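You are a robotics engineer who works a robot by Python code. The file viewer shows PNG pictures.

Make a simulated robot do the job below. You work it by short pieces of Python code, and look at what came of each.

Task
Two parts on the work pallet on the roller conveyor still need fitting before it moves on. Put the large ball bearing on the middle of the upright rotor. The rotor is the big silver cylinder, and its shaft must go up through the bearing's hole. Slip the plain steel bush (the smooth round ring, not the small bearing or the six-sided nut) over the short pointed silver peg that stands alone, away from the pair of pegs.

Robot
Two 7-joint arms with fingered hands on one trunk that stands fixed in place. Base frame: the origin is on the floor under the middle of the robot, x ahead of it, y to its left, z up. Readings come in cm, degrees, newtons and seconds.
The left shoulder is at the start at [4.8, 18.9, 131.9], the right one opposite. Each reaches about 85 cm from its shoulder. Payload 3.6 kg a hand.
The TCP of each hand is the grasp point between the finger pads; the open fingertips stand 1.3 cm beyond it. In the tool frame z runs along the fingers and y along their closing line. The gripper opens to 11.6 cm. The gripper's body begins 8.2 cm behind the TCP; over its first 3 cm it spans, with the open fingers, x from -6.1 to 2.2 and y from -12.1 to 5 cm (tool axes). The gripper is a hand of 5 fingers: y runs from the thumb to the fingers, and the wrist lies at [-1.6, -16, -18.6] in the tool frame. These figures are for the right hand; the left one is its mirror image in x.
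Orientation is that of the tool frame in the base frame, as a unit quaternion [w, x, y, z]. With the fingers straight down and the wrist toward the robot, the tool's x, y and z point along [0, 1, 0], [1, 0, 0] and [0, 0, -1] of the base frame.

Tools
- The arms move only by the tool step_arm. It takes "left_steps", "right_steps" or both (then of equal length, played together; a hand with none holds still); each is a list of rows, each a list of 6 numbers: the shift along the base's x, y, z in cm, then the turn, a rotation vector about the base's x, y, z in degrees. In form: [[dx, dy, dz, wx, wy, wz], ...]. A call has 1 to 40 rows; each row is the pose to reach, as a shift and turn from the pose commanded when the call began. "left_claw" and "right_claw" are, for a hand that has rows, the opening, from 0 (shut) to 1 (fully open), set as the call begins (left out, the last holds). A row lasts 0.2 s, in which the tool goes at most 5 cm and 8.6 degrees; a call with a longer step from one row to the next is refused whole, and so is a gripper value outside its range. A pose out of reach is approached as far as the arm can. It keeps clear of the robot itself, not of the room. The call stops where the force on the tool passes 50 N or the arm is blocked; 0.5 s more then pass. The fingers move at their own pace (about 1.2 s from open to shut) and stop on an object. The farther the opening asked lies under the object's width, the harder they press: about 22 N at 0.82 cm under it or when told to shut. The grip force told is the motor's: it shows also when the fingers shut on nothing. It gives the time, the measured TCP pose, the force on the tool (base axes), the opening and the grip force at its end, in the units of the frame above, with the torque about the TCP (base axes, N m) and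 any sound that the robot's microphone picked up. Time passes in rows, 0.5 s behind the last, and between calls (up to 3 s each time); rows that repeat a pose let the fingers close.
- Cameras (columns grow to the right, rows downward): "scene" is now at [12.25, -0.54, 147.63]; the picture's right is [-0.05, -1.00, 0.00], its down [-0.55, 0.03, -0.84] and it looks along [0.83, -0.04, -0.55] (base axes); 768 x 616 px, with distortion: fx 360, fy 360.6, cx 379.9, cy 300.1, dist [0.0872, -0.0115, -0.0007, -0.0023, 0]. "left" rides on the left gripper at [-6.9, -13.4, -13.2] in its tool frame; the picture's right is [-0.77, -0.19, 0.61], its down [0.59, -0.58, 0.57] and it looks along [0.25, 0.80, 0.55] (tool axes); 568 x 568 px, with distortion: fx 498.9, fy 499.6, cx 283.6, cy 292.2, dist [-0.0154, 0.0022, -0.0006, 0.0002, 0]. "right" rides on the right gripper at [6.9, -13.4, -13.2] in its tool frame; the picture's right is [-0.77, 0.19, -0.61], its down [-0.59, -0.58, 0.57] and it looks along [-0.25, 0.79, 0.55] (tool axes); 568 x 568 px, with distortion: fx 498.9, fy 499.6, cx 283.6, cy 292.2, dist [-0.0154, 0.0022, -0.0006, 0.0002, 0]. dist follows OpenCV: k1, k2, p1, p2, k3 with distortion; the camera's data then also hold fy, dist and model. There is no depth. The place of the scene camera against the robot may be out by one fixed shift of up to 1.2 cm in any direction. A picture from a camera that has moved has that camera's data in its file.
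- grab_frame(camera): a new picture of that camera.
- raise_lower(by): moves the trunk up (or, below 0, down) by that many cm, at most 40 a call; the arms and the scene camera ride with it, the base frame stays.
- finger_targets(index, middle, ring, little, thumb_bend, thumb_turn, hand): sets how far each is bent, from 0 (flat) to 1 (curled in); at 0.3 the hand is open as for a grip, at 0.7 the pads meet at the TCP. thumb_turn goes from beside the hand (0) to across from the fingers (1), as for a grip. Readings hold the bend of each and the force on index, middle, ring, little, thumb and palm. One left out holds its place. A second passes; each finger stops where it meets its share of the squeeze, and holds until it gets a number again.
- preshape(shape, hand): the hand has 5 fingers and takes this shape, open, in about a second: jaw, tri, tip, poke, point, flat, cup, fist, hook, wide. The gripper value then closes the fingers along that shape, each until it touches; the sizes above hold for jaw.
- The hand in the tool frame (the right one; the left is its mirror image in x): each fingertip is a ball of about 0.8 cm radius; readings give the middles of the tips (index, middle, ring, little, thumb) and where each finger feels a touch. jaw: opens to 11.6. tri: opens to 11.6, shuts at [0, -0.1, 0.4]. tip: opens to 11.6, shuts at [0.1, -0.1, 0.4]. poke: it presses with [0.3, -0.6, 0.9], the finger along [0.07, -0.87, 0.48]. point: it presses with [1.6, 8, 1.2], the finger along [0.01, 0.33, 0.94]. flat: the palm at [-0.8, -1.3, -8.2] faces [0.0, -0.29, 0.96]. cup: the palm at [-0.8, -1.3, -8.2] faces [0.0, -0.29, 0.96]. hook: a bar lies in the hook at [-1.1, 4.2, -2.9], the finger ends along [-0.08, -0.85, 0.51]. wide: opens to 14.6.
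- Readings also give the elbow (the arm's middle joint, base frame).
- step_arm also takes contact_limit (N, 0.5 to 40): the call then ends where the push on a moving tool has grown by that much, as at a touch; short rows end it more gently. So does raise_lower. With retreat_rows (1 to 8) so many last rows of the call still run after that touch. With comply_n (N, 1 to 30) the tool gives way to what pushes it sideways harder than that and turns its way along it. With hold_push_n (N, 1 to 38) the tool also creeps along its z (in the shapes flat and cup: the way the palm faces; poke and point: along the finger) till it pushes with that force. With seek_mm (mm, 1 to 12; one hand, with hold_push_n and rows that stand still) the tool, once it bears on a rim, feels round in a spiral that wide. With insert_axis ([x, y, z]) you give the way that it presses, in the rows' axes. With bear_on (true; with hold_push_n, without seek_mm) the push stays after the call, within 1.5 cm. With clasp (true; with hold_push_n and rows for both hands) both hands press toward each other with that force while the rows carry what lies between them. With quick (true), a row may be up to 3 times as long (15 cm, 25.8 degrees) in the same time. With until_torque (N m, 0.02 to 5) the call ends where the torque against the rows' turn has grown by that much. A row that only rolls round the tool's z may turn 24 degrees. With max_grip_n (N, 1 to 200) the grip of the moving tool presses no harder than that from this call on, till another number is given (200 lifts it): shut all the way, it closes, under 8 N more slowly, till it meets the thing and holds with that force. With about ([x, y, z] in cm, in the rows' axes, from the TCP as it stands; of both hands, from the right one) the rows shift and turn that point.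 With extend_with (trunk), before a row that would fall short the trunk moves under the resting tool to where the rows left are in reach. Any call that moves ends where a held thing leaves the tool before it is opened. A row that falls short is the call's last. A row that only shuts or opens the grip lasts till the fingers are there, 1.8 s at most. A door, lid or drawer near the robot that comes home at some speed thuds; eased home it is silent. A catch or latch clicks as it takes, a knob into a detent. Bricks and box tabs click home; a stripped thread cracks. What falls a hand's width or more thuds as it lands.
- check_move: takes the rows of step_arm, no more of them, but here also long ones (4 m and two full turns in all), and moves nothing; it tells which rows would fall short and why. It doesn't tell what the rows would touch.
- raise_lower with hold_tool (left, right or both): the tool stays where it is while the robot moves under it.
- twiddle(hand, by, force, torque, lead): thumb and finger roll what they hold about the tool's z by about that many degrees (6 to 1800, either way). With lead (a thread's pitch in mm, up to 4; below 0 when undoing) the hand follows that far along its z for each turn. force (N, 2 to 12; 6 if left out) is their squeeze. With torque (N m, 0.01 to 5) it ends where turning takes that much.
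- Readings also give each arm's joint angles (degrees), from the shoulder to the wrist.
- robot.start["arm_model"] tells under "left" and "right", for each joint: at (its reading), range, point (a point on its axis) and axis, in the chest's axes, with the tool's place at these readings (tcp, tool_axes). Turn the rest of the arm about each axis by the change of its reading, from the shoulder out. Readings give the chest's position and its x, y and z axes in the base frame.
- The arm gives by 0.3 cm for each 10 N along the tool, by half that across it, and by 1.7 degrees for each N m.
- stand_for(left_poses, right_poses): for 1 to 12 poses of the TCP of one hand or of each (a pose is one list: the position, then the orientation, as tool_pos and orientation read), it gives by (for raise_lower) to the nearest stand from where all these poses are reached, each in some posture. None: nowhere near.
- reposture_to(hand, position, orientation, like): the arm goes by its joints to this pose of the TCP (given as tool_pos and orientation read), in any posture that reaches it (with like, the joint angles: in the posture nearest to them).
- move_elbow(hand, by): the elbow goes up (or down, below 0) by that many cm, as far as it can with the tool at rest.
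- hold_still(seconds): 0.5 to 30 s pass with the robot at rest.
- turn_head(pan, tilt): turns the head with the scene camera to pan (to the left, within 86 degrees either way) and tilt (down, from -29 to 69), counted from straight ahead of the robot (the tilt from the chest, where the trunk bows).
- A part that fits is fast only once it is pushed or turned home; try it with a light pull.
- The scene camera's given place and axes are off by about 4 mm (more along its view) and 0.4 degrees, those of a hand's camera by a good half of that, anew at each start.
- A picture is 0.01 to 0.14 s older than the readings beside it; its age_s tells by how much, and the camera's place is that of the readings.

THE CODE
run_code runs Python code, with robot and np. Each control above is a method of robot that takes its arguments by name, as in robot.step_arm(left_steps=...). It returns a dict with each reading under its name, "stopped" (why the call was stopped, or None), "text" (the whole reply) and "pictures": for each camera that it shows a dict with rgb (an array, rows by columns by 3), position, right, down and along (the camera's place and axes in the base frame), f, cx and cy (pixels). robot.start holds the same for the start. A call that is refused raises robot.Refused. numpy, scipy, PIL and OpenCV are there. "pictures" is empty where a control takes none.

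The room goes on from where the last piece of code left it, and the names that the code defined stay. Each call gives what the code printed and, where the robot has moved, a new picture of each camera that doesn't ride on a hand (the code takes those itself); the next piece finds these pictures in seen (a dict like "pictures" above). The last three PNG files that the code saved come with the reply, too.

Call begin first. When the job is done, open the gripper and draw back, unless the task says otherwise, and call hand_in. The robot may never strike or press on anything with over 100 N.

Request:
begin()

```text
The code runs in /workdir/runs/start0.
time_s: 0.0
left_tool_pos: [55.29, 23.09, 136.63]
left_orientation: [0.0, 0.707, 0.707, -0.001]
left_force: [0.0, -0.7, 0.0]
left_ft_torque: [0.01, 0.0, 0.0]
left_gripper_width: 11.61
left_grasp_force: 0.1
left_shape: jaw
left_bend: [0.3, 0.3, 0.3, 0.3, 0.3, 0.98]
left_finger forces: [0.0, 0.0, 0.1, 0.0, 0.0, 0.0]
left_fingertips: [[-0.95, 6.63, 0.47], [0.95, 6.64, 0.51], [2.76, 6.6, -0.07], [4.43, 6.6, -2.04], [0.06, -6.66, 0.43]]
left_joint angles: [71.6, 57.3, -11.8, 103.2, 56.7, -108.4, 36.0]
left_elbow: [28.92, 39.4, 132.38]
right_tool_pos: [55.67, -27.47, 139.79]
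right_orientation: [0.0, 0.707, 0.707, -0.001]
right_force: [0.3, 0.0, -0.3]
right_ft_torque: [0.0, 0.01, 0.02]
right_gripper_width: 11.6
right_grasp_force: 0.2
right_shape: jaw
right_bend: [0.3, 0.3, 0.3, 0.3, 0.3, 0.98]
right_finger forces: [0.0, 0.1, 0.0, 0.0, 0.1, 0.1]
right_fingertips: [[0.97, 6.57, 0.56], [-0.96, 6.57, 0.5], [-2.82, 6.59, 0.0], [-4.43, 6.64, -1.96], [-0.01, -6.63, 0.43]]
right_joint angles: [77.6, 68.9, -20.1, 95.1, 67.3, -99.8, 32.2]
right_elbow: [25.38, -42.33, 136.89]
trunk travel left (down, up): [-50.0, 26.2]
chest position: [0.93, -0.08, 130.79]
chest axes: [[0.9995, -0.0002, -0.0303], [0.0002, 1.0, 0.0], [0.0303, 0.0, 0.9995]]
head pan, tilt: [-3.0, 33.3]
at 0 s; pictures: scene
```

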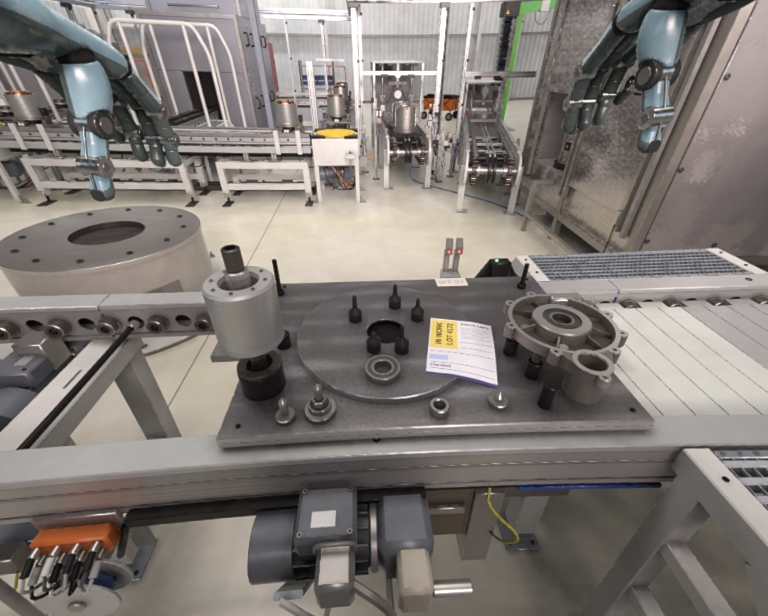

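```python
from PIL import Image
import cv2
print(robot.start.keys())
p=robot.start['pictures']['scene']
print({k:v for k,v in p.items() if k!='rgb'})
print(robot.start['arm_model'])
def crop(p,box,s,name):
    im=Image.fromarray(p['rgb']).crop(box)
    im=im.resize((im.width*s,im.height*s),Image.LANCZOS); im.save(name)
crop(p,(190,230,660,460),3,'a.png')
r=robot.grab_frame(camera='left'); Image.fromarray(r['pictures']['left']['rgb']).save('l.png')
print(r['text'])
r=robot.grab_frame(camera='right'); Image.fromarray(r['pictures']['right']['rgb']).save('r.png')
```

```text
dict_keys(['stopped', 'text', 'time_s', 'left_tool_pos', 'left_orientation', 'left_force', 'left_ft_torque', 'left_gripper_width', 'left_grasp_force', 'left_shape', 'left_bend', 'left_finger forces', 'left_fingertips', 'left_joint angles', 'left_elbow', 'right_tool_pos', 'right_orientation', 'right_force', 'right_ft_torque', 'right_gripper_width', 'right_grasp_force', 'right_shape', 'right_bend', 'right_finger forces', 'right_fingertips', 'right_joint angles', 'right_elbow', 'trunk travel left (down, up)', 'chest position', 'chest axes', 'head pan, tilt', 'pictures', 'arm_model'])
{'position': array([ 12.25,  -0.54, 147.63]), 'right': array([-0.0528, -0.9986,  0.    ]), 'down': array([-0.5485,  0.029 , -0.8356]), 'along': array([ 0.8345, -0.0441, -0.5493]), 'f': 360.0, 'cx': 379.9, 'cy': 300.1, 'fy': 360.6, 'dist': array([ 0.0872, -0.0115, -0.0007, -0.0023,  0.    ]), 'model': 'radial', 'age_s': 0.023}
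{'left': {'at': [71.6, 57.27, -11.79, 103.22, 56.68, -108.4, 36.04], 'range': [[-66.0, 170.0], [-23.0, 147.0], [-147.0, 147.0], [2.0, 144.0], [-164.0, 164.0], [-115.0, 115.0], [-172.0, 172.0]], 'point': [[1.96, 12.46, 0.01], [3.86, 18.86, 1.32], [10.66, 25.29, 0.94], [27.78, 39.08, 2.4], [32.49, 35.62, 10.1], [37.51, 24.7, 25.56], [41.7, 24.7, 22.0]], 'axis': [[0.0001, -0.9554, -0.2955], [0.3154, -0.2804, 0.9066], [-0.726, -0.6865, 0.0403], [0.5338, -0.5995, -0.5964], [-0.2561, 0.5576, -0.7896], [-0.3802, -0.8091, -0.448], [-0.7625, 0.0, 0.647]], 'slides': [False, False, False, False, False, False, False], 'tcp': [54.06, 23.07, 7.41], 'tool_axes': [[-0.0006, 1.0, -0.0007], [0.9996, 0.0006, 0.0293], [0.0293, -0.0007, -0.9996]]}, 'right': {'at': [77.59, 68.89, -20.07, 95.11, 67.31, -99.79, 32.24], 'range': [[-66.0, 170.0], [-23.0, 147.0], [-147.0, 147.0], [2.0, 144.0], [-164.0, 164.0], [-115.0, 115.0], [-172.0, 172.0]], 'point': [[1.96, -12.45, 0.01], [3.92, -18.79, 1.52], [9.59, -26.18, 2.5], [24.16, -42.08, 7.0], [29.8, -39.41, 14.38], [37.81, -29.11, 28.99], [42.01, -29.11, 25.43]], 'axis': [[-0.0001, -0.9553, 0.2956], [-0.2146, -0.2887, -0.9331], [0.6052, -0.7891, 0.1049], [-0.6464, -0.4102, 0.6434], [0.4089, 0.5256, 0.746], [0.345, -0.8458, 0.4069], [0.763, 0.0002, -0.6464]], 'slides': [False, False, False, False, False, False, False], 'tcp': [54.38, -27.49, 10.85], 'tool_axes': [[-0.0002, 1.0, 0.0001], [0.9995, 0.0002, 0.0302], [0.0302, 0.0001, -0.9995]]}}
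taken
at 0 s; pictures: a.png, l.png, r.png
```

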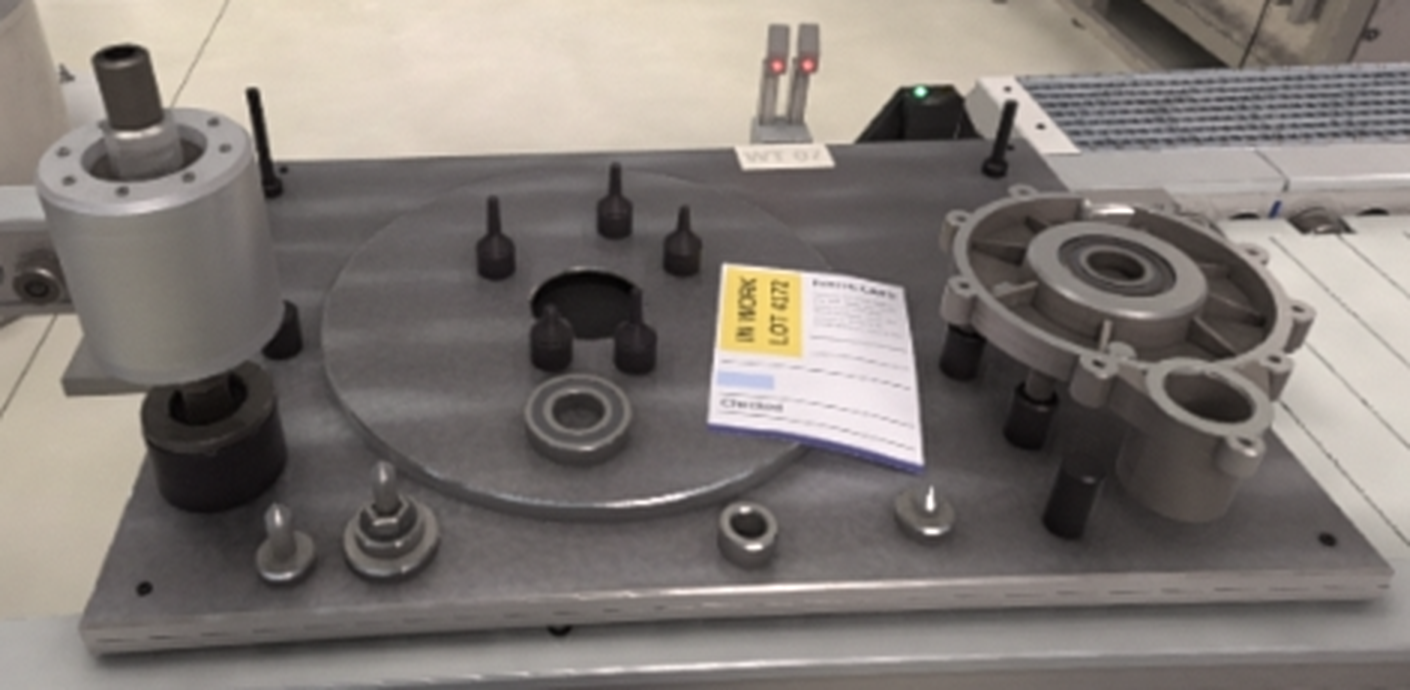

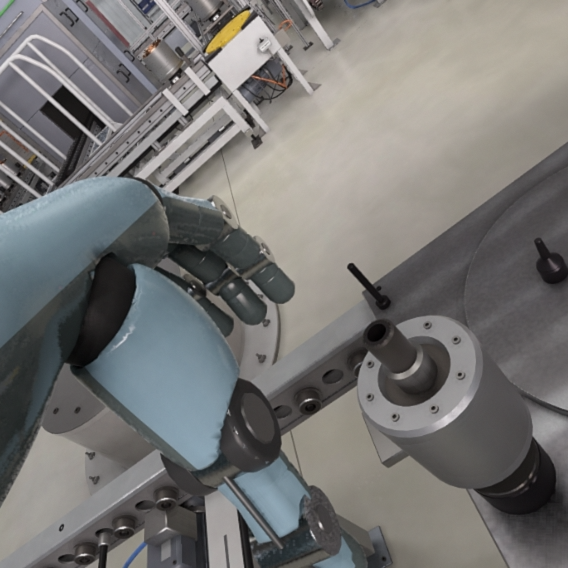

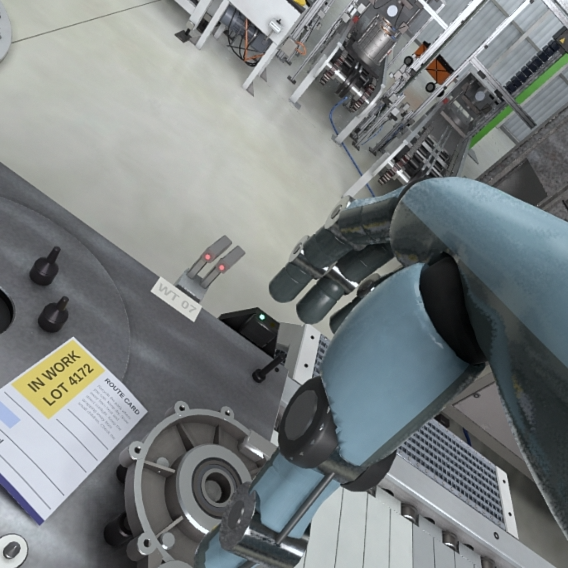

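```python
from scipy.spatial.transform import Rotation as Rot
from scipy.optimize import least_squares
np.set_printoptions(precision=2,suppress=True,linewidth=150)
def Kof(p): return np.array([[p['f'],0,p['cx']],[0,p.get('fy',p['f']),p['cy']],[0,0,1.]])
def Rof(p):
    R=np.array([p['right'],p['down'],p['along']],float)
    U,_,V=np.linalg.svd(R); return U@V
def ray(p,uv):
    x=cv2.undistortPoints(np.array([[uv]],float),Kof(p),np.array(p['dist'],float))[0,0]
    d=Rof(p).T@np.array([x[0],x[1],1]); return np.array(p['position'],float),d/np.linalg.norm(d)
def proj(p,X):
    X=np.atleast_2d(np.array(X,float)); c=(X-np.array(p['position']))@Rof(p).T
    return cv2.projectPoints(c,np.zeros(3),np.zeros(3),Kof(p),np.array(p['dist'],float))[0][:,0]
def tri(obs):
    A=np.zeros((3,3));b=np.zeros(3)
    rs=[ray(p,uv) for p,uv in obs]
    for o,d in rs:
        M=np.eye(3)-np.outer(d,d);A+=M;b+=M@o
    X=np.linalg.solve(A,b)
    return X,[round(float(np.linalg.norm(np.cross(X-o,d))),2) for o,d in rs]
def onz(p,uv,z):
    o,d=ray(p,uv); return o+d*(z-o[2])/d[2]
def grab(c): return robot.grab_frame(camera=c)['pictures'][c]
S0=robot.start['pictures']['scene']; L0=grab('left'); R0=grab('right')
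print('shaft top',tri([(S0,(230.5,248.5)),(L0,(376,331))]))
print('black pin L tip',tri([(S0,(274.5,260)),(L0,(351,266))]))
print('pin a',tri([(S0,(354.3,296)),(L0,(538,239))]))
print('pin b',tri([(S0,(395,285)),(R0,(57,249))]))
print('pin c',tri([(S0,(418,299)),(R0,(66,298))]))
print('housing ctr',tri([(S0,(562,318)),(R0,(214,486))]))
print('peg tip',tri([(S0,(500,392)),(R0,(12,550))]))
print('card corner',tri([(S0,(497,386)),(R0,(40,524))]))
r=robot.turn_head(pan=0,tilt=55); print(r['text'])
```

```text
shaft top (array([ 71.37,  22.25, 120.23]), [0.07, 0.07])
black pin L tip (array([108.09,  25.14,  99.35]), [0.21, 0.21])
pin a (array([91.98,  2.1 , 96.52]), [0.19, 0.19])
pin b (array([97.07, -9.31, 96.51]), [0.15, 0.15])
pin c (array([ 91.14, -14.82,  95.65]), [0.06, 0.06])
housing ctr (array([ 75.56, -43.73, 100.  ]), [0.41, 0.41])
peg tip (array([ 62.49, -27.56,  91.47]), [0.07, 0.07])
card corner (array([ 67.27, -29.11,  88.05]), [0.09, 0.09])
time_s: 1.2
left_tool_pos: [55.29, 23.11, 136.63]
left_orientation: [0.0, 0.707, 0.707, -0.001]
left_force: [0.6, -0.2, 0.6]
left_ft_torque: [-0.01, -0.01, -0.01]
left_gripper_width: 11.61
left_grasp_force: 0.0
left_shape: jaw
left_bend: [0.3, 0.3, 0.3, 0.3, 0.3, 0.98]
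left_finger forces: [0.0, 0.0, 0.1, 0.1, 0.0, 0.0]
left_fingertips: [[-0.95, 6.63, 0.47], [0.95, 6.64, 0.51], [2.76, 6.6, -0.07], [4.43, 6.6, -2.04], [0.06, -6.66, 0.43]]
left_joint angles: [71.6, 57.3, -11.8, 103.2, 56.7, -108.4, 36.0]
left_elbow: [28.92, 39.4, 132.38]
right_tool_pos: [55.68, -27.45, 139.79]
right_orientation: [0.0, 0.707, 0.707, -0.001]
right_force: [0.6, 0.0, -1.1]
right_ft_torque: [-0.01, 0.01, -0.05]
right_gripper_width: 11.6
right_grasp_force: 0.1
right_shape: jaw
right_bend: [0.3, 0.3, 0.3, 0.3, 0.3, 0.98]
right_finger forces: [0.0, 0.0, 0.0, 0.0, 0.0, 0.0]
right_fingertips: [[0.97, 6.57, 0.56], [-0.96, 6.57, 0.5], [-2.82, 6.59, 0.0], [-4.43, 6.64, -1.96], [-0.01, -6.63, 0.43]]
right_joint angles: [77.6, 68.9, -20.1, 95.1, 67.3, -99.8, 32.2]
right_elbow: [25.38, -42.33, 136.89]
trunk travel left (down, up): [-50.0, 26.2]
chest position: [0.94, -0.07, 130.79]
chest axes: [[0.9995, 0.0001, -0.0304], [-0.0001, 1.0, 0.0], [0.0304, 0.0, 0.9995]]
head pan, tilt: [0.1, 55.1]
at 1 s; pictures: scene
```

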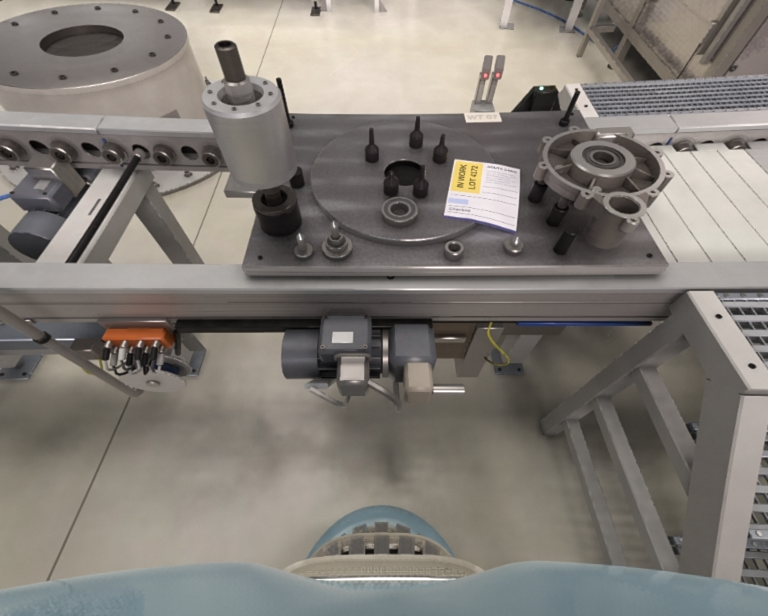

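```python
S1=seen['scene']
state={'last':r}
def Rq(q): return Rot.from_quat([q[1],q[2],q[3],q[0]])
def qR(R):
    q=R.as_quat(); return [q[3],q[0],q[1],q[2]]
RD=Rot.from_matrix(np.array([[0,1,0],[1,0,0],[0,0,-1.]]).T)
def ori(yaw=0,pitch=0,roll=0):
    # pitch about base y, roll about base x, then yaw about z
    return Rot.from_euler('z',yaw,degrees=True)*Rot.from_euler('x',roll,degrees=True)*Rot.from_euler('y',pitch,degrees=True)*RD
def pose(h):
    r=state['last']; return np.array(r[h+'_tool_pos'],float),Rq(r[h+'_orientation'])
def show(r,h):
    print('t',r['time_s'],'stop',r['stopped'],'|',h,'pos',r[h+'_tool_pos'],'q',r[h+'_orientation'],'F',r[h+'_force'],'T',r[h+'_ft_torque'],'w',r[h+'_gripper_width'],'g',r[h+'_grasp_force'],'ff',r[h+'_finger forces'])
    for l in r['text'].split('\n'):
        k=l.split(':')[0]
        if k not in r or k in('sound',): print('   >',l)
def rows_to(h,pos,R=None,v=3.0,w=6.0,nmin=1):
    p0,R0_=pose(h)
    d=np.array(pos,float)-p0
    rv=np.zeros(3) if R is None else np.degrees((R*R0_.inv()).as_rotvec())
    n=int(max(nmin,np.ceil(np.linalg.norm(d)/v),np.ceil(np.linalg.norm(rv)/w)))
    return [list(map(float,np.r_[d,rv]*(i+1)/n)) for i in range(n)]
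def step(h,rows,claw=None,quiet=False,**kw):
    a={h+'_steps':rows}
    if claw is not None: a[h+'_claw']=claw
    r=robot.step_arm(**a,**kw); state['last']=r
    if not quiet: show(r,h)
    return r
def move(h,pos,R=None,v=3.0,w=6.0,claw=None,**kw):
    return step(h,rows_to(h,pos,R,v,w),claw,**kw)
def check(h,pos,R=None):
    print(robot.check_move(**{h+'_steps':rows_to(h,pos,R)})['text'])
def save(p,n,s=1,box=None):
    im=Image.fromarray(p['rgb'])
    if box: im=im.crop(box)
    if s!=1: im=im.resize((int(im.width*s),int(im.height*s)),Image.LANCZOS)
    im.save(n)
for nm,uv in dict(bearing=(399.5,208),bush=(454,247),peg=(514,246)).items(): print(nm,onz(S1,uv,89))
check('right',[56,-27,112],ori(0,15))
check('left',[56,5,130],ori(0,15))
```

```text
bearing [74.02 -4.34 89.  ]
bush [ 62.12 -15.28  89.  ]
peg [ 62.3  -27.56  89.  ]
every row is in reach
right fingertips at the last pose, as now bent (base frame): [[62.2, -26.1, 110.0], [62.2, -28.0, 110.0], [62.3, -29.8, 110.4], [62.8, -31.4, 112.4], [49.4, -27.0, 113.5]]
every row is in reach
left fingertips at the last pose, as now bent (base frame): [[62.2, 4.1, 127.7], [62.2, 6.0, 127.7], [62.3, 7.8, 128.2], [62.8, 9.4, 130.1], [49.3, 5.0, 131.2]]
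at 1 s; pictures: scene
```

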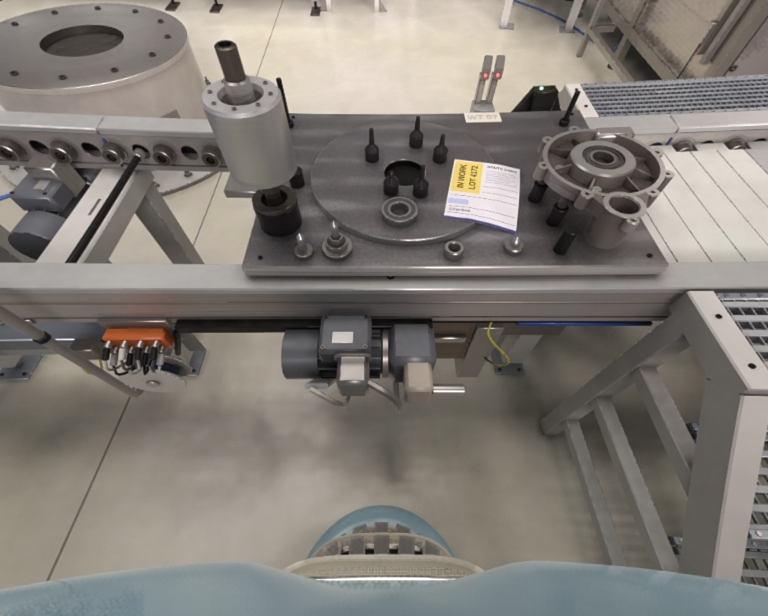

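```python
r=move('right',[56,-27,112],ori(0,15),v=4)
R1=grab('right'); save(R1,'r.png',1.6)
print(R1['position'],R1['along'])
```

```text
t 3.2 stop None | right pos [56.08, -27.26, 112.18] q [-0.094, 0.701, 0.701, -0.092] F [-0.6, -0.1, 0.2] T [0.01, -0.02, -0.01] w 11.6 g 0.1 ff [0.0, 0.1, 0.1, 0.0, 0.0, 0.0]
[ 46.55 -20.43 128.39] [ 0.62 -0.24 -0.74]
at 3 s; pictures: scene, r.png
```

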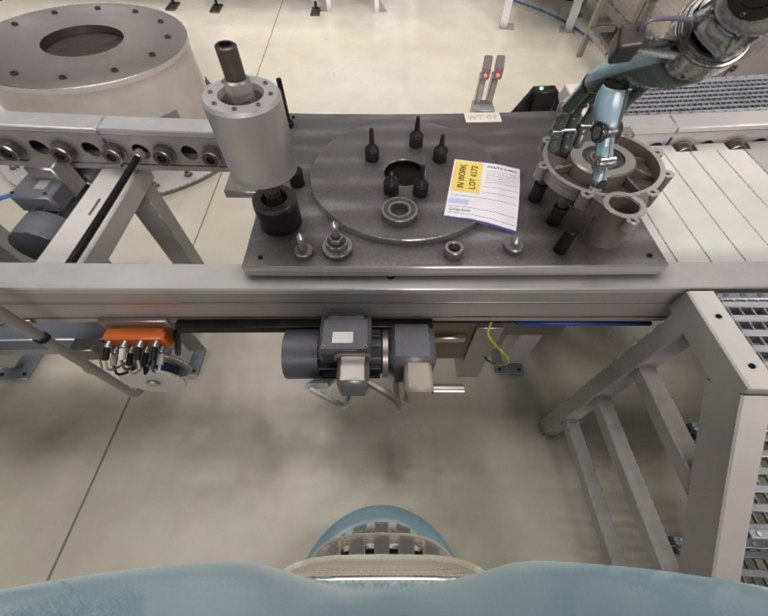

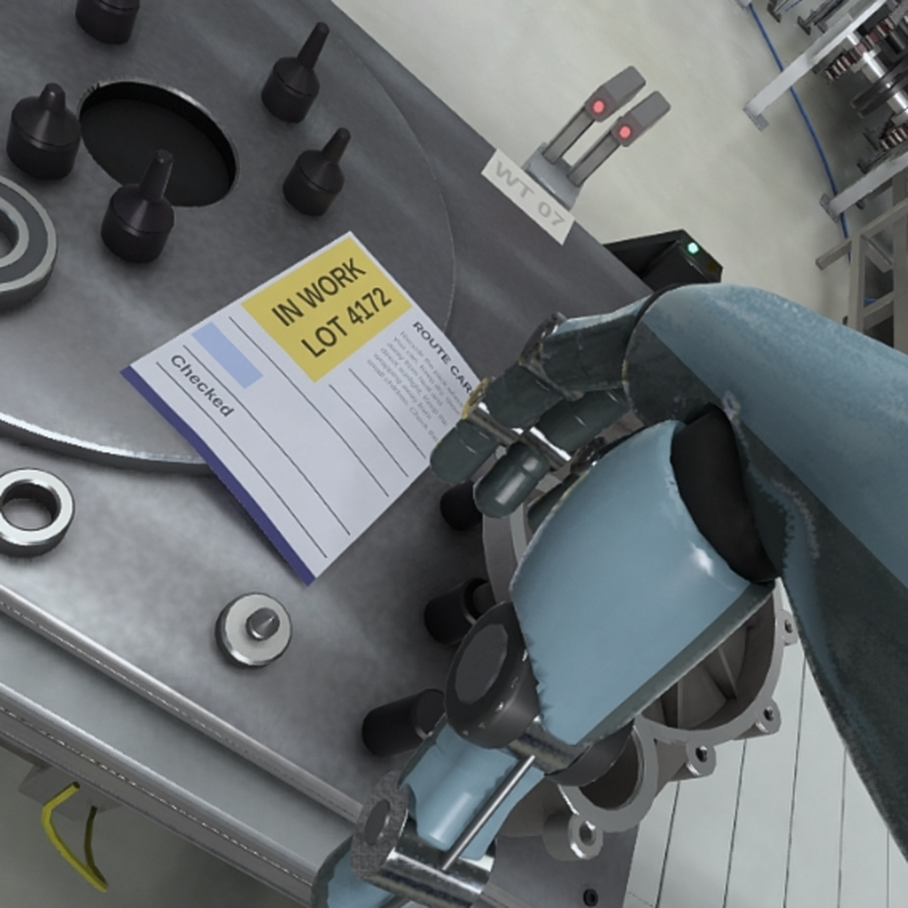

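```python
r=move('right',[54,-24,99],ori(0,5),v=3)
R2=grab('right'); save(R2,'r2.png',1.6)
r=move('right',[57,-15,100],ori(0,15),v=3)
R3=grab('right'); save(R3,'r3.png',1.6)
r=move('right',[64,-10,104],ori(0,12),v=3)
R4=grab('right'); save(R4,'r4.png',1.6)
```

```text
t 4.8 stop None | right pos [53.72, -23.68, 98.99] q [-0.032, 0.707, 0.706, -0.031] F [0.1, -0.2, -0.5] T [0.02, 0.01, -0.01] w 11.6 g 0.0 ff [0.1, 0.1, 0.0, 0.0, 0.1, 0.0]
t 6.0 stop None | right pos [57.07, -14.99, 99.95] q [-0.09, 0.699, 0.703, -0.091] F [0.8, -0.6, -1.0] T [-0.01, 0.01, -0.01] w 11.6 g 0.1 ff [0.1, 0.0, 0.1, 0.0, 0.1, 0.0]
t 7.4 stop None | right pos [63.8, -10.19, 104.1] q [-0.074, 0.706, 0.701, -0.075] F [0.0, 0.2, 0.5] T [0.02, -0.03, -0.03] w 11.6 g 0.0 ff [0.0, 0.0, 0.0, 0.0, 0.1, 0.1]
at 7 s; pictures: scene, r2.png, r3.png, r4.png
```

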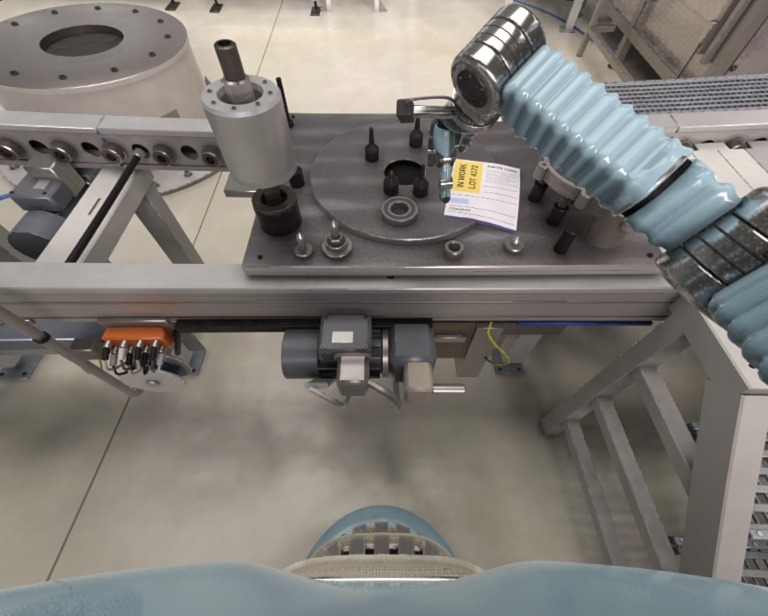

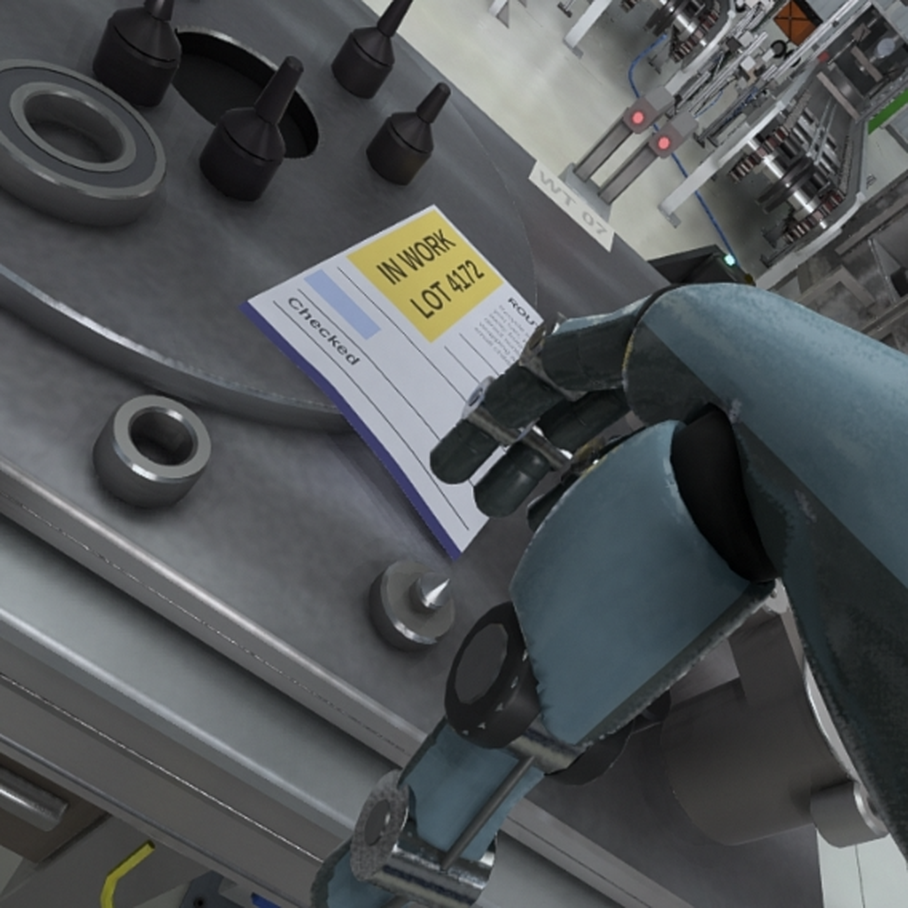

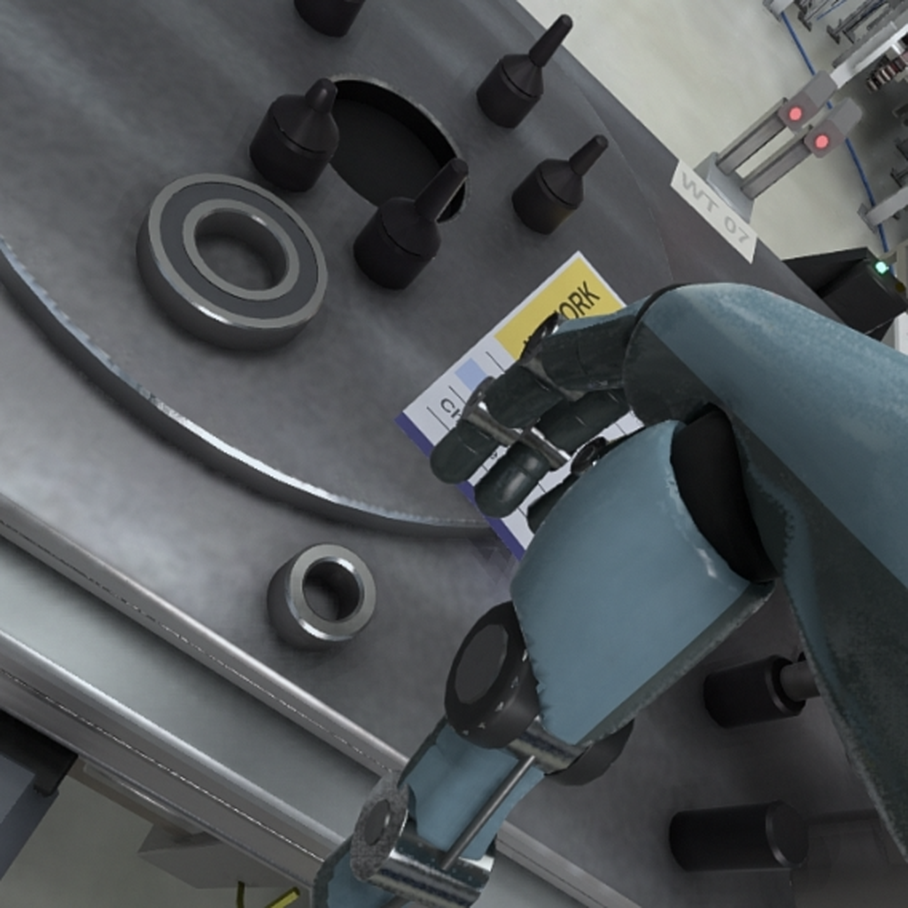

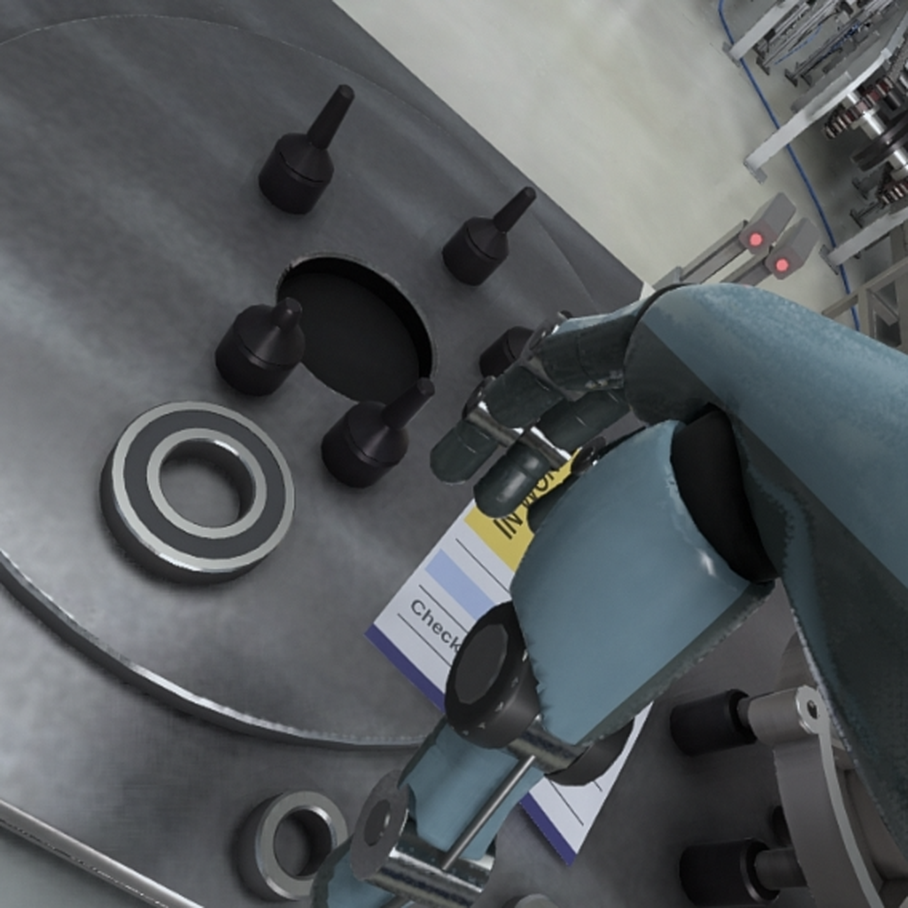

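```python
def u(x,y,s=1.6): return ((x+0.5)/s-0.5,(y+0.5)/s-0.5)
print('bush top',tri([(R1,u(27,507)),(R2,u(162,437)),(R3,u(331,591)),(R4,u(301,845))]))
print('bearing top',tri([(R2,u(71,126)),(R3,u(240,250)),(R4,u(204,484))]))
print('peg tip',tri([(R1,u(275,617)),(R2,u(449,579))]))
print('peg collar',tri([(R1,u(256,628)),(R2,u(418,601))]))
print('pin near R tip',tri([(R1,u(164,155)),(R2,u(293,62)),(R3,u(458,164)),(R4,u(425,384))]))
print('pin near L tip',tri([(R1,u(54,90)),(R3,u(325,85)),(R4,u(289,305))]))
print('card corner',tri([(R1,u(131,366)),(R2,u(247,300)),(R3,u(403,411)),(R4,u(373,623))]))
print('card corner2',tri([(R1,u(316,578)),(R2,u(462,553)),(R4,u(577,856))]))
print('card corner3',tri([(R1,u(351,232)),(R2,u(434,205)),(R3,u(580,251))]))
def cr(p,c,h=50,s=8):
    x,y=int(round(c[0])),int(round(c[1]))
    return Image.fromarray(p['rgb']).crop((x-h,y-h,x+h,y+h)).resize((2*h*s,2*h*s),Image.BICUBIC)
def tile(ims,n,cols=None):
    cols=cols or len(ims); w=max(i.width for i in ims);h=max(i.height for i in ims)
    o=Image.new('RGB',(w*cols,h*int(np.ceil(len(ims)/cols))))
    for k,i in enumerate(ims): o.paste(i,(w*(k%cols),h*(k//cols)))
    o.save(n)
tile([cr(R1,u(256,628),40,8),cr(R2,u(418,601),40,8)],'a.png')
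tile([cr(R2,u(155,450),45,7),cr(R3,u(322,597),45,7)],'b.png')
```

```text
bush top (array([ 61.92, -14.99,  88.43]), [0.08, 0.12, 0.12, 0.06])
bearing top (array([71.7 , -3.96, 90.07]), [0.06, 0.06, 0.03])
peg tip (array([ 63.77, -27.88,  89.51]), [0.04, 0.04])
peg collar (array([ 63.55, -27.71,  87.46]), [0.01, 0.01])
pin near R tip (array([79.31, -9.  , 95.29]), [0.11, 0.11, 0.08, 0.04])
pin near L tip (array([80.31, -2.18, 92.96]), [0.04, 0.06, 0.05])
card corner (array([ 71.95, -13.95,  88.12]), [0.12, 0.13, 0.09, 0.04])
card corner2 (array([ 68.32, -29.36,  86.74]), [0.06, 0.01, 0.07])
card corner3 (array([ 92.09, -18.69,  88.17]), [0.06, 0.09, 0.04])
at 7 s; pictures: a.png, b.png
```

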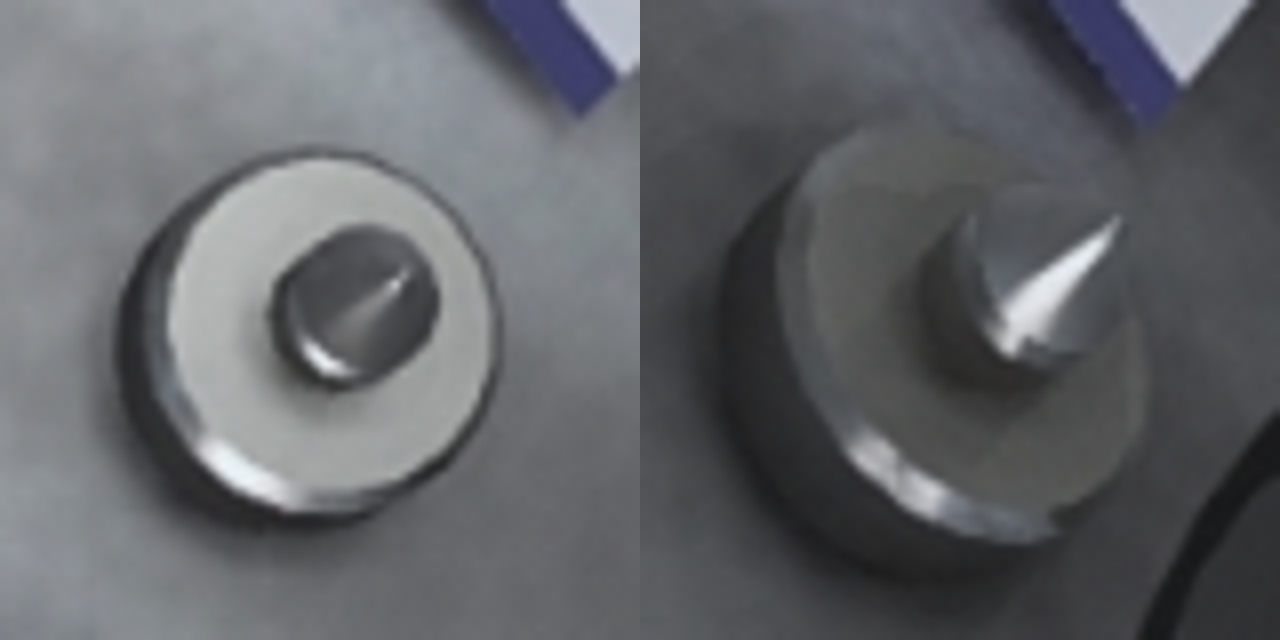

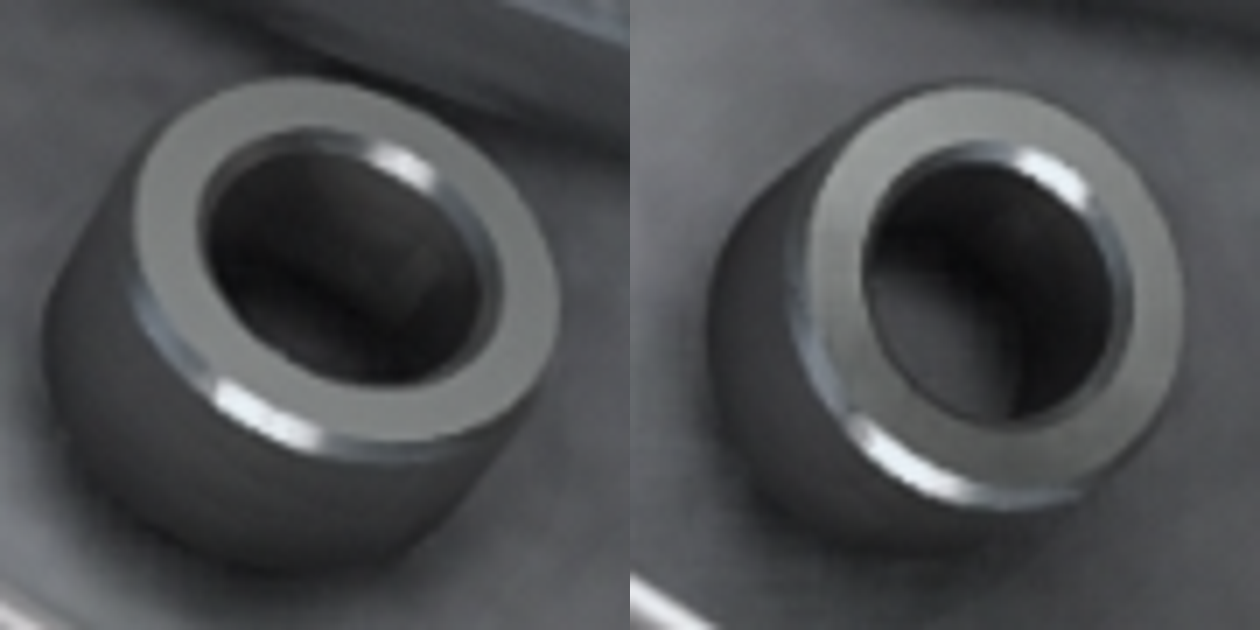

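```python
from scipy.ndimage import map_coordinates, gaussian_filter
def circ(c,r,n=72,a0=0,a1=360,Rm=None):
    t=np.radians(np.linspace(a0,a1,n,endpoint=False)); P=np.c_[r*np.cos(t),r*np.sin(t),0*t]
    if Rm is not None: P=Rm.apply(P)
    return P+np.array(c,float)
def over(p,c3,circles,h=45,s=7,pts=()):
    c=proj(p,c3)[0]; x,y=int(round(c[0])),int(round(c[1]))
    im=np.array(cr(p,(x,y),h,s)).copy()
    cols=[(255,0,0),(0,255,0),(0,200,255),(255,255,0),(255,0,255),(255,128,0),(255,255,255)]
    for k,P in enumerate(circles):
        q=(proj(p,P)-[x-h,y-h]+0.5)*s-0.5
        for a in q: cv2.circle(im,(int(round(a[0])),int(round(a[1]))),1,cols[k%7],-1)
    for P in pts:
        a=((proj(p,P)-[x-h,y-h]+0.5)*s-0.5)[0]; cv2.drawMarker(im,(int(a[0]),int(a[1])),(255,0,0),0,10)
    return Image.fromarray(im)
def cp(p,c,h,s,xy):
    # pixel in crop -> pixel in image
    x,y=int(round(c[0])),int(round(c[1]))
    return ((xy[0]+0.5)/s-0.5+x-h,(xy[1]+0.5)/s-0.5+y-h)
print('peg tip',tri([(R1,cp(R1,u(256,628),40,8,(408,268))),(R2,cp(R2,u(418,601),40,8,(1123-640,212)))]))
print('collar',tri([(R1,cp(R1,u(256,628),40,8,(330,325))),(R2,cp(R2,u(418,601),40,8,(975-640,320)))]))
B=np.array([61.92,-14.99,88.43])
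cs=[circ(B,1.8),circ(B,1.25),circ(B-[0,0,2.1],1.9)]
tile([over(p,B-[0,0,1],cs,45,5) for p in (R1,R2,R3,R4)],'a.png',2)
P=np.array([63.6,-27.75,87.46])
cs=[circ(P,1.8),circ(P,0.8),circ(P-[0,0,1.1],1.9),circ(P+[0,0,1],0.8)]
tile([over(p,P,cs,40,8,[P+[0,0,2.2]]) for p in (R1,R2)],'b.png',2)
G=np.array([71.7,-3.96,90.07])
cs=[circ(G,3.9),circ(G,2.0),circ(G-[0,0,1.8],4.0)]
tile([over(p,G,cs,80,4) for p in (R3,R4)],'c.png',2)
```

```text
peg tip (array([ 63.62, -27.75,  89.77]), [0.01, 0.01])
collar (array([ 63.56, -27.74,  87.6 ]), [0.02, 0.02])
at 7 s; pictures: a.png, b.png, c.png
```

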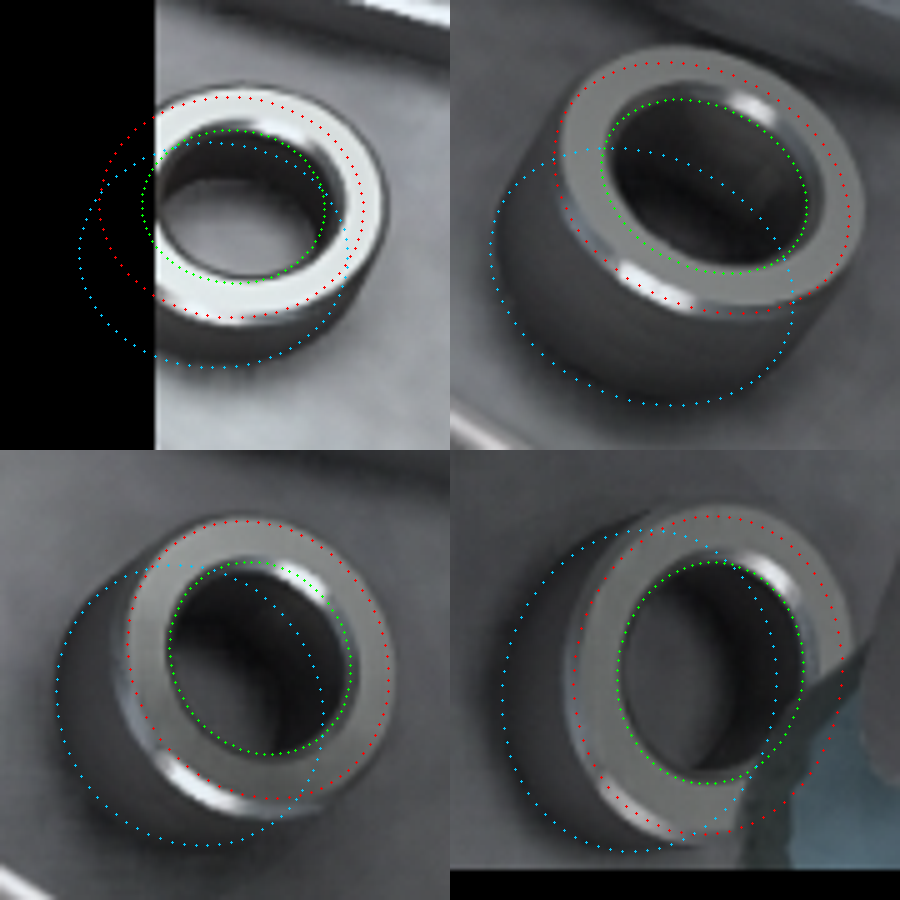

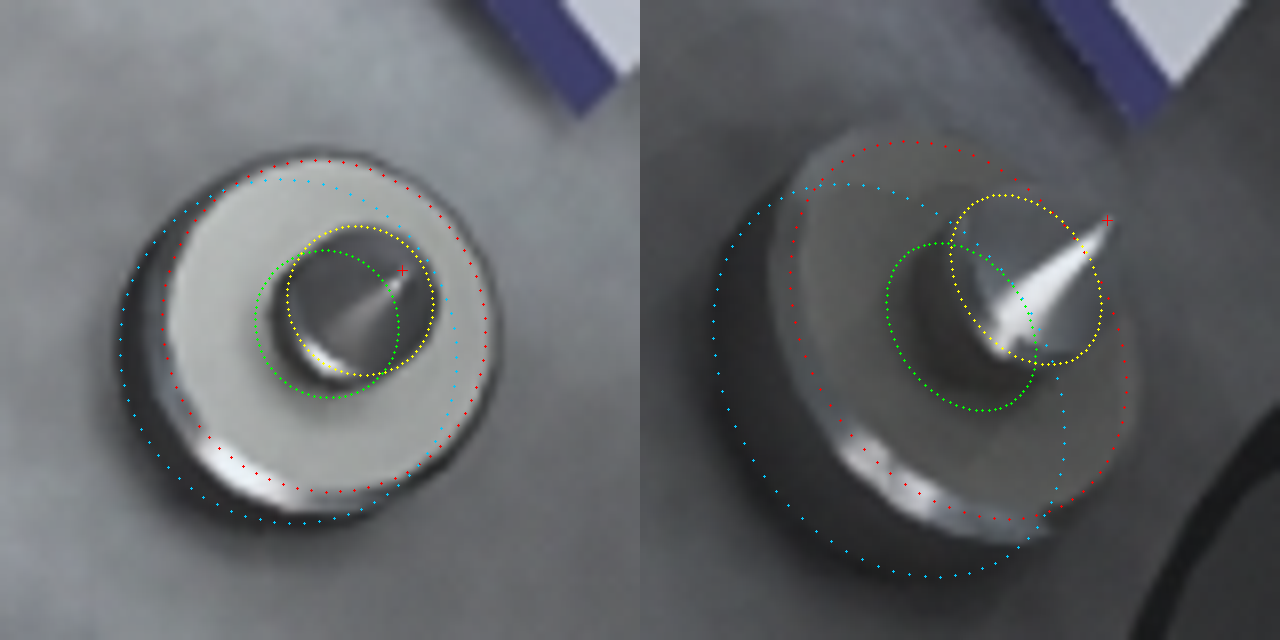

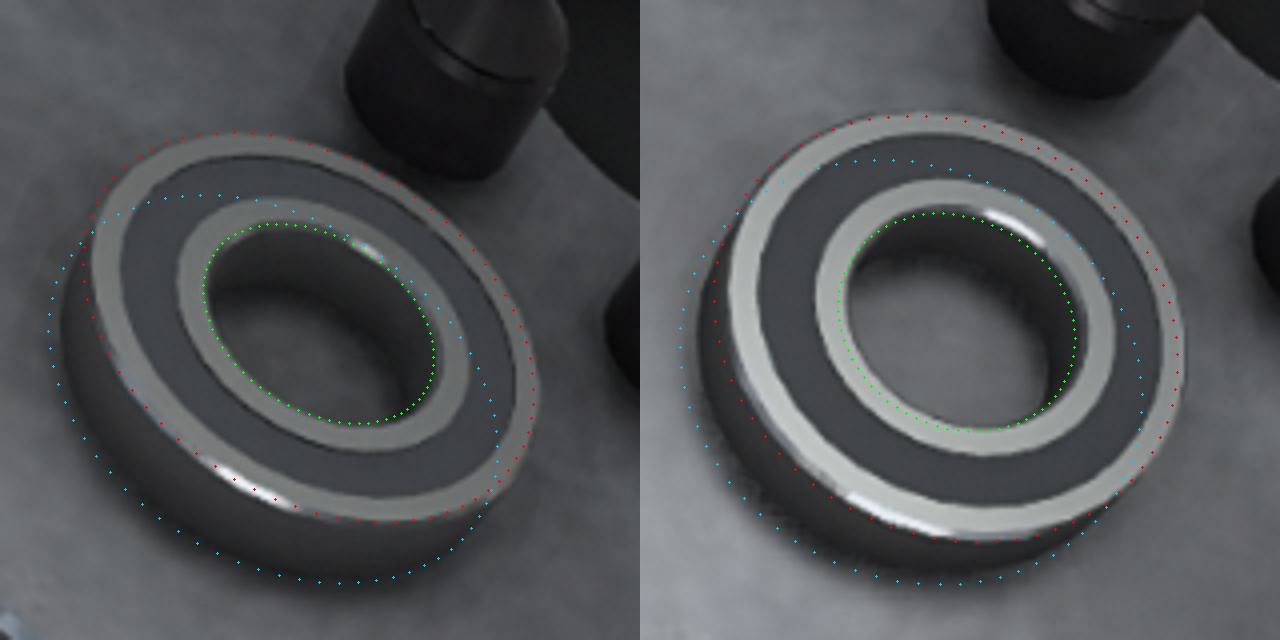

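```python
r=move('right',[55,-25,106],ori(0,5),v=3)
r=move('left',[55,26,124],ori(0,0),v=3)
robot.hold_still(seconds=0.5)
L1=grab('left'); save(L1,'l1.png',1.6)
r=move('left',[65,30,131],ori(0,20),v=3)
robot.hold_still(seconds=0.5)
L2=grab('left'); save(L2,'l2.png',1.6)
r=move('left',[57,17,128],ori(25,5),v=3)
state['last']=robot.hold_still(seconds=0.5); show(state['last'],'left')
L3=grab('left'); save(L3,'l3.png',1.6)
```

```text
t 9.1 stop None | right pos [55.34, -24.88, 105.85] q [-0.028, 0.704, 0.709, -0.03] F [0.7, 1.0, 0.0] T [-0.02, 0.02, 0.0] w 11.6 g 0.0 ff [0.0, 0.1, 0.0, 0.0, 0.0, 0.0]
t 10.5 stop None | left pos [54.96, 25.97, 123.64] q [0.001, 0.707, 0.707, -0.001] F [-0.6, -0.3, 0.1] T [-0.02, 0.0, 0.0] w 11.61 g 0.0 ff [0.0, 0.0, 0.0, 0.1, 0.0, 0.1]
t 12.5 stop None | left pos [65.02, 30.04, 131.09] q [-0.125, 0.696, 0.696, -0.124] F [-0.2, 0.6, 0.1] T [-0.06, 0.0, -0.01] w 11.61 g 0.0 ff [0.0, 0.0, 0.0, 0.0, 0.0, 0.1]
t 14.6 stop None | left pos [57.19, 17.19, 128.0] q [-0.021, 0.535, 0.844, -0.034] F [0.1, 0.5, 0.3] T [0.01, 0.02, 0.03] w 11.61 g 0.0 ff [0.0, 0.0, 0.0, 0.1, 0.0, 0.1]
t 15.1 stop None | left pos [57.18, 17.21, 128.02] q [-0.022, 0.536, 0.843, -0.036] F [-0.7, -0.1, -0.1] T [-0.01, -0.03, 0.0] w 11.61 g 0.1 ff [0.0, 0.1, 0.0, 0.1, 0.0, 0.0]
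at 15 s; pictures: scene, l1.png, l2.png, l3.png
```

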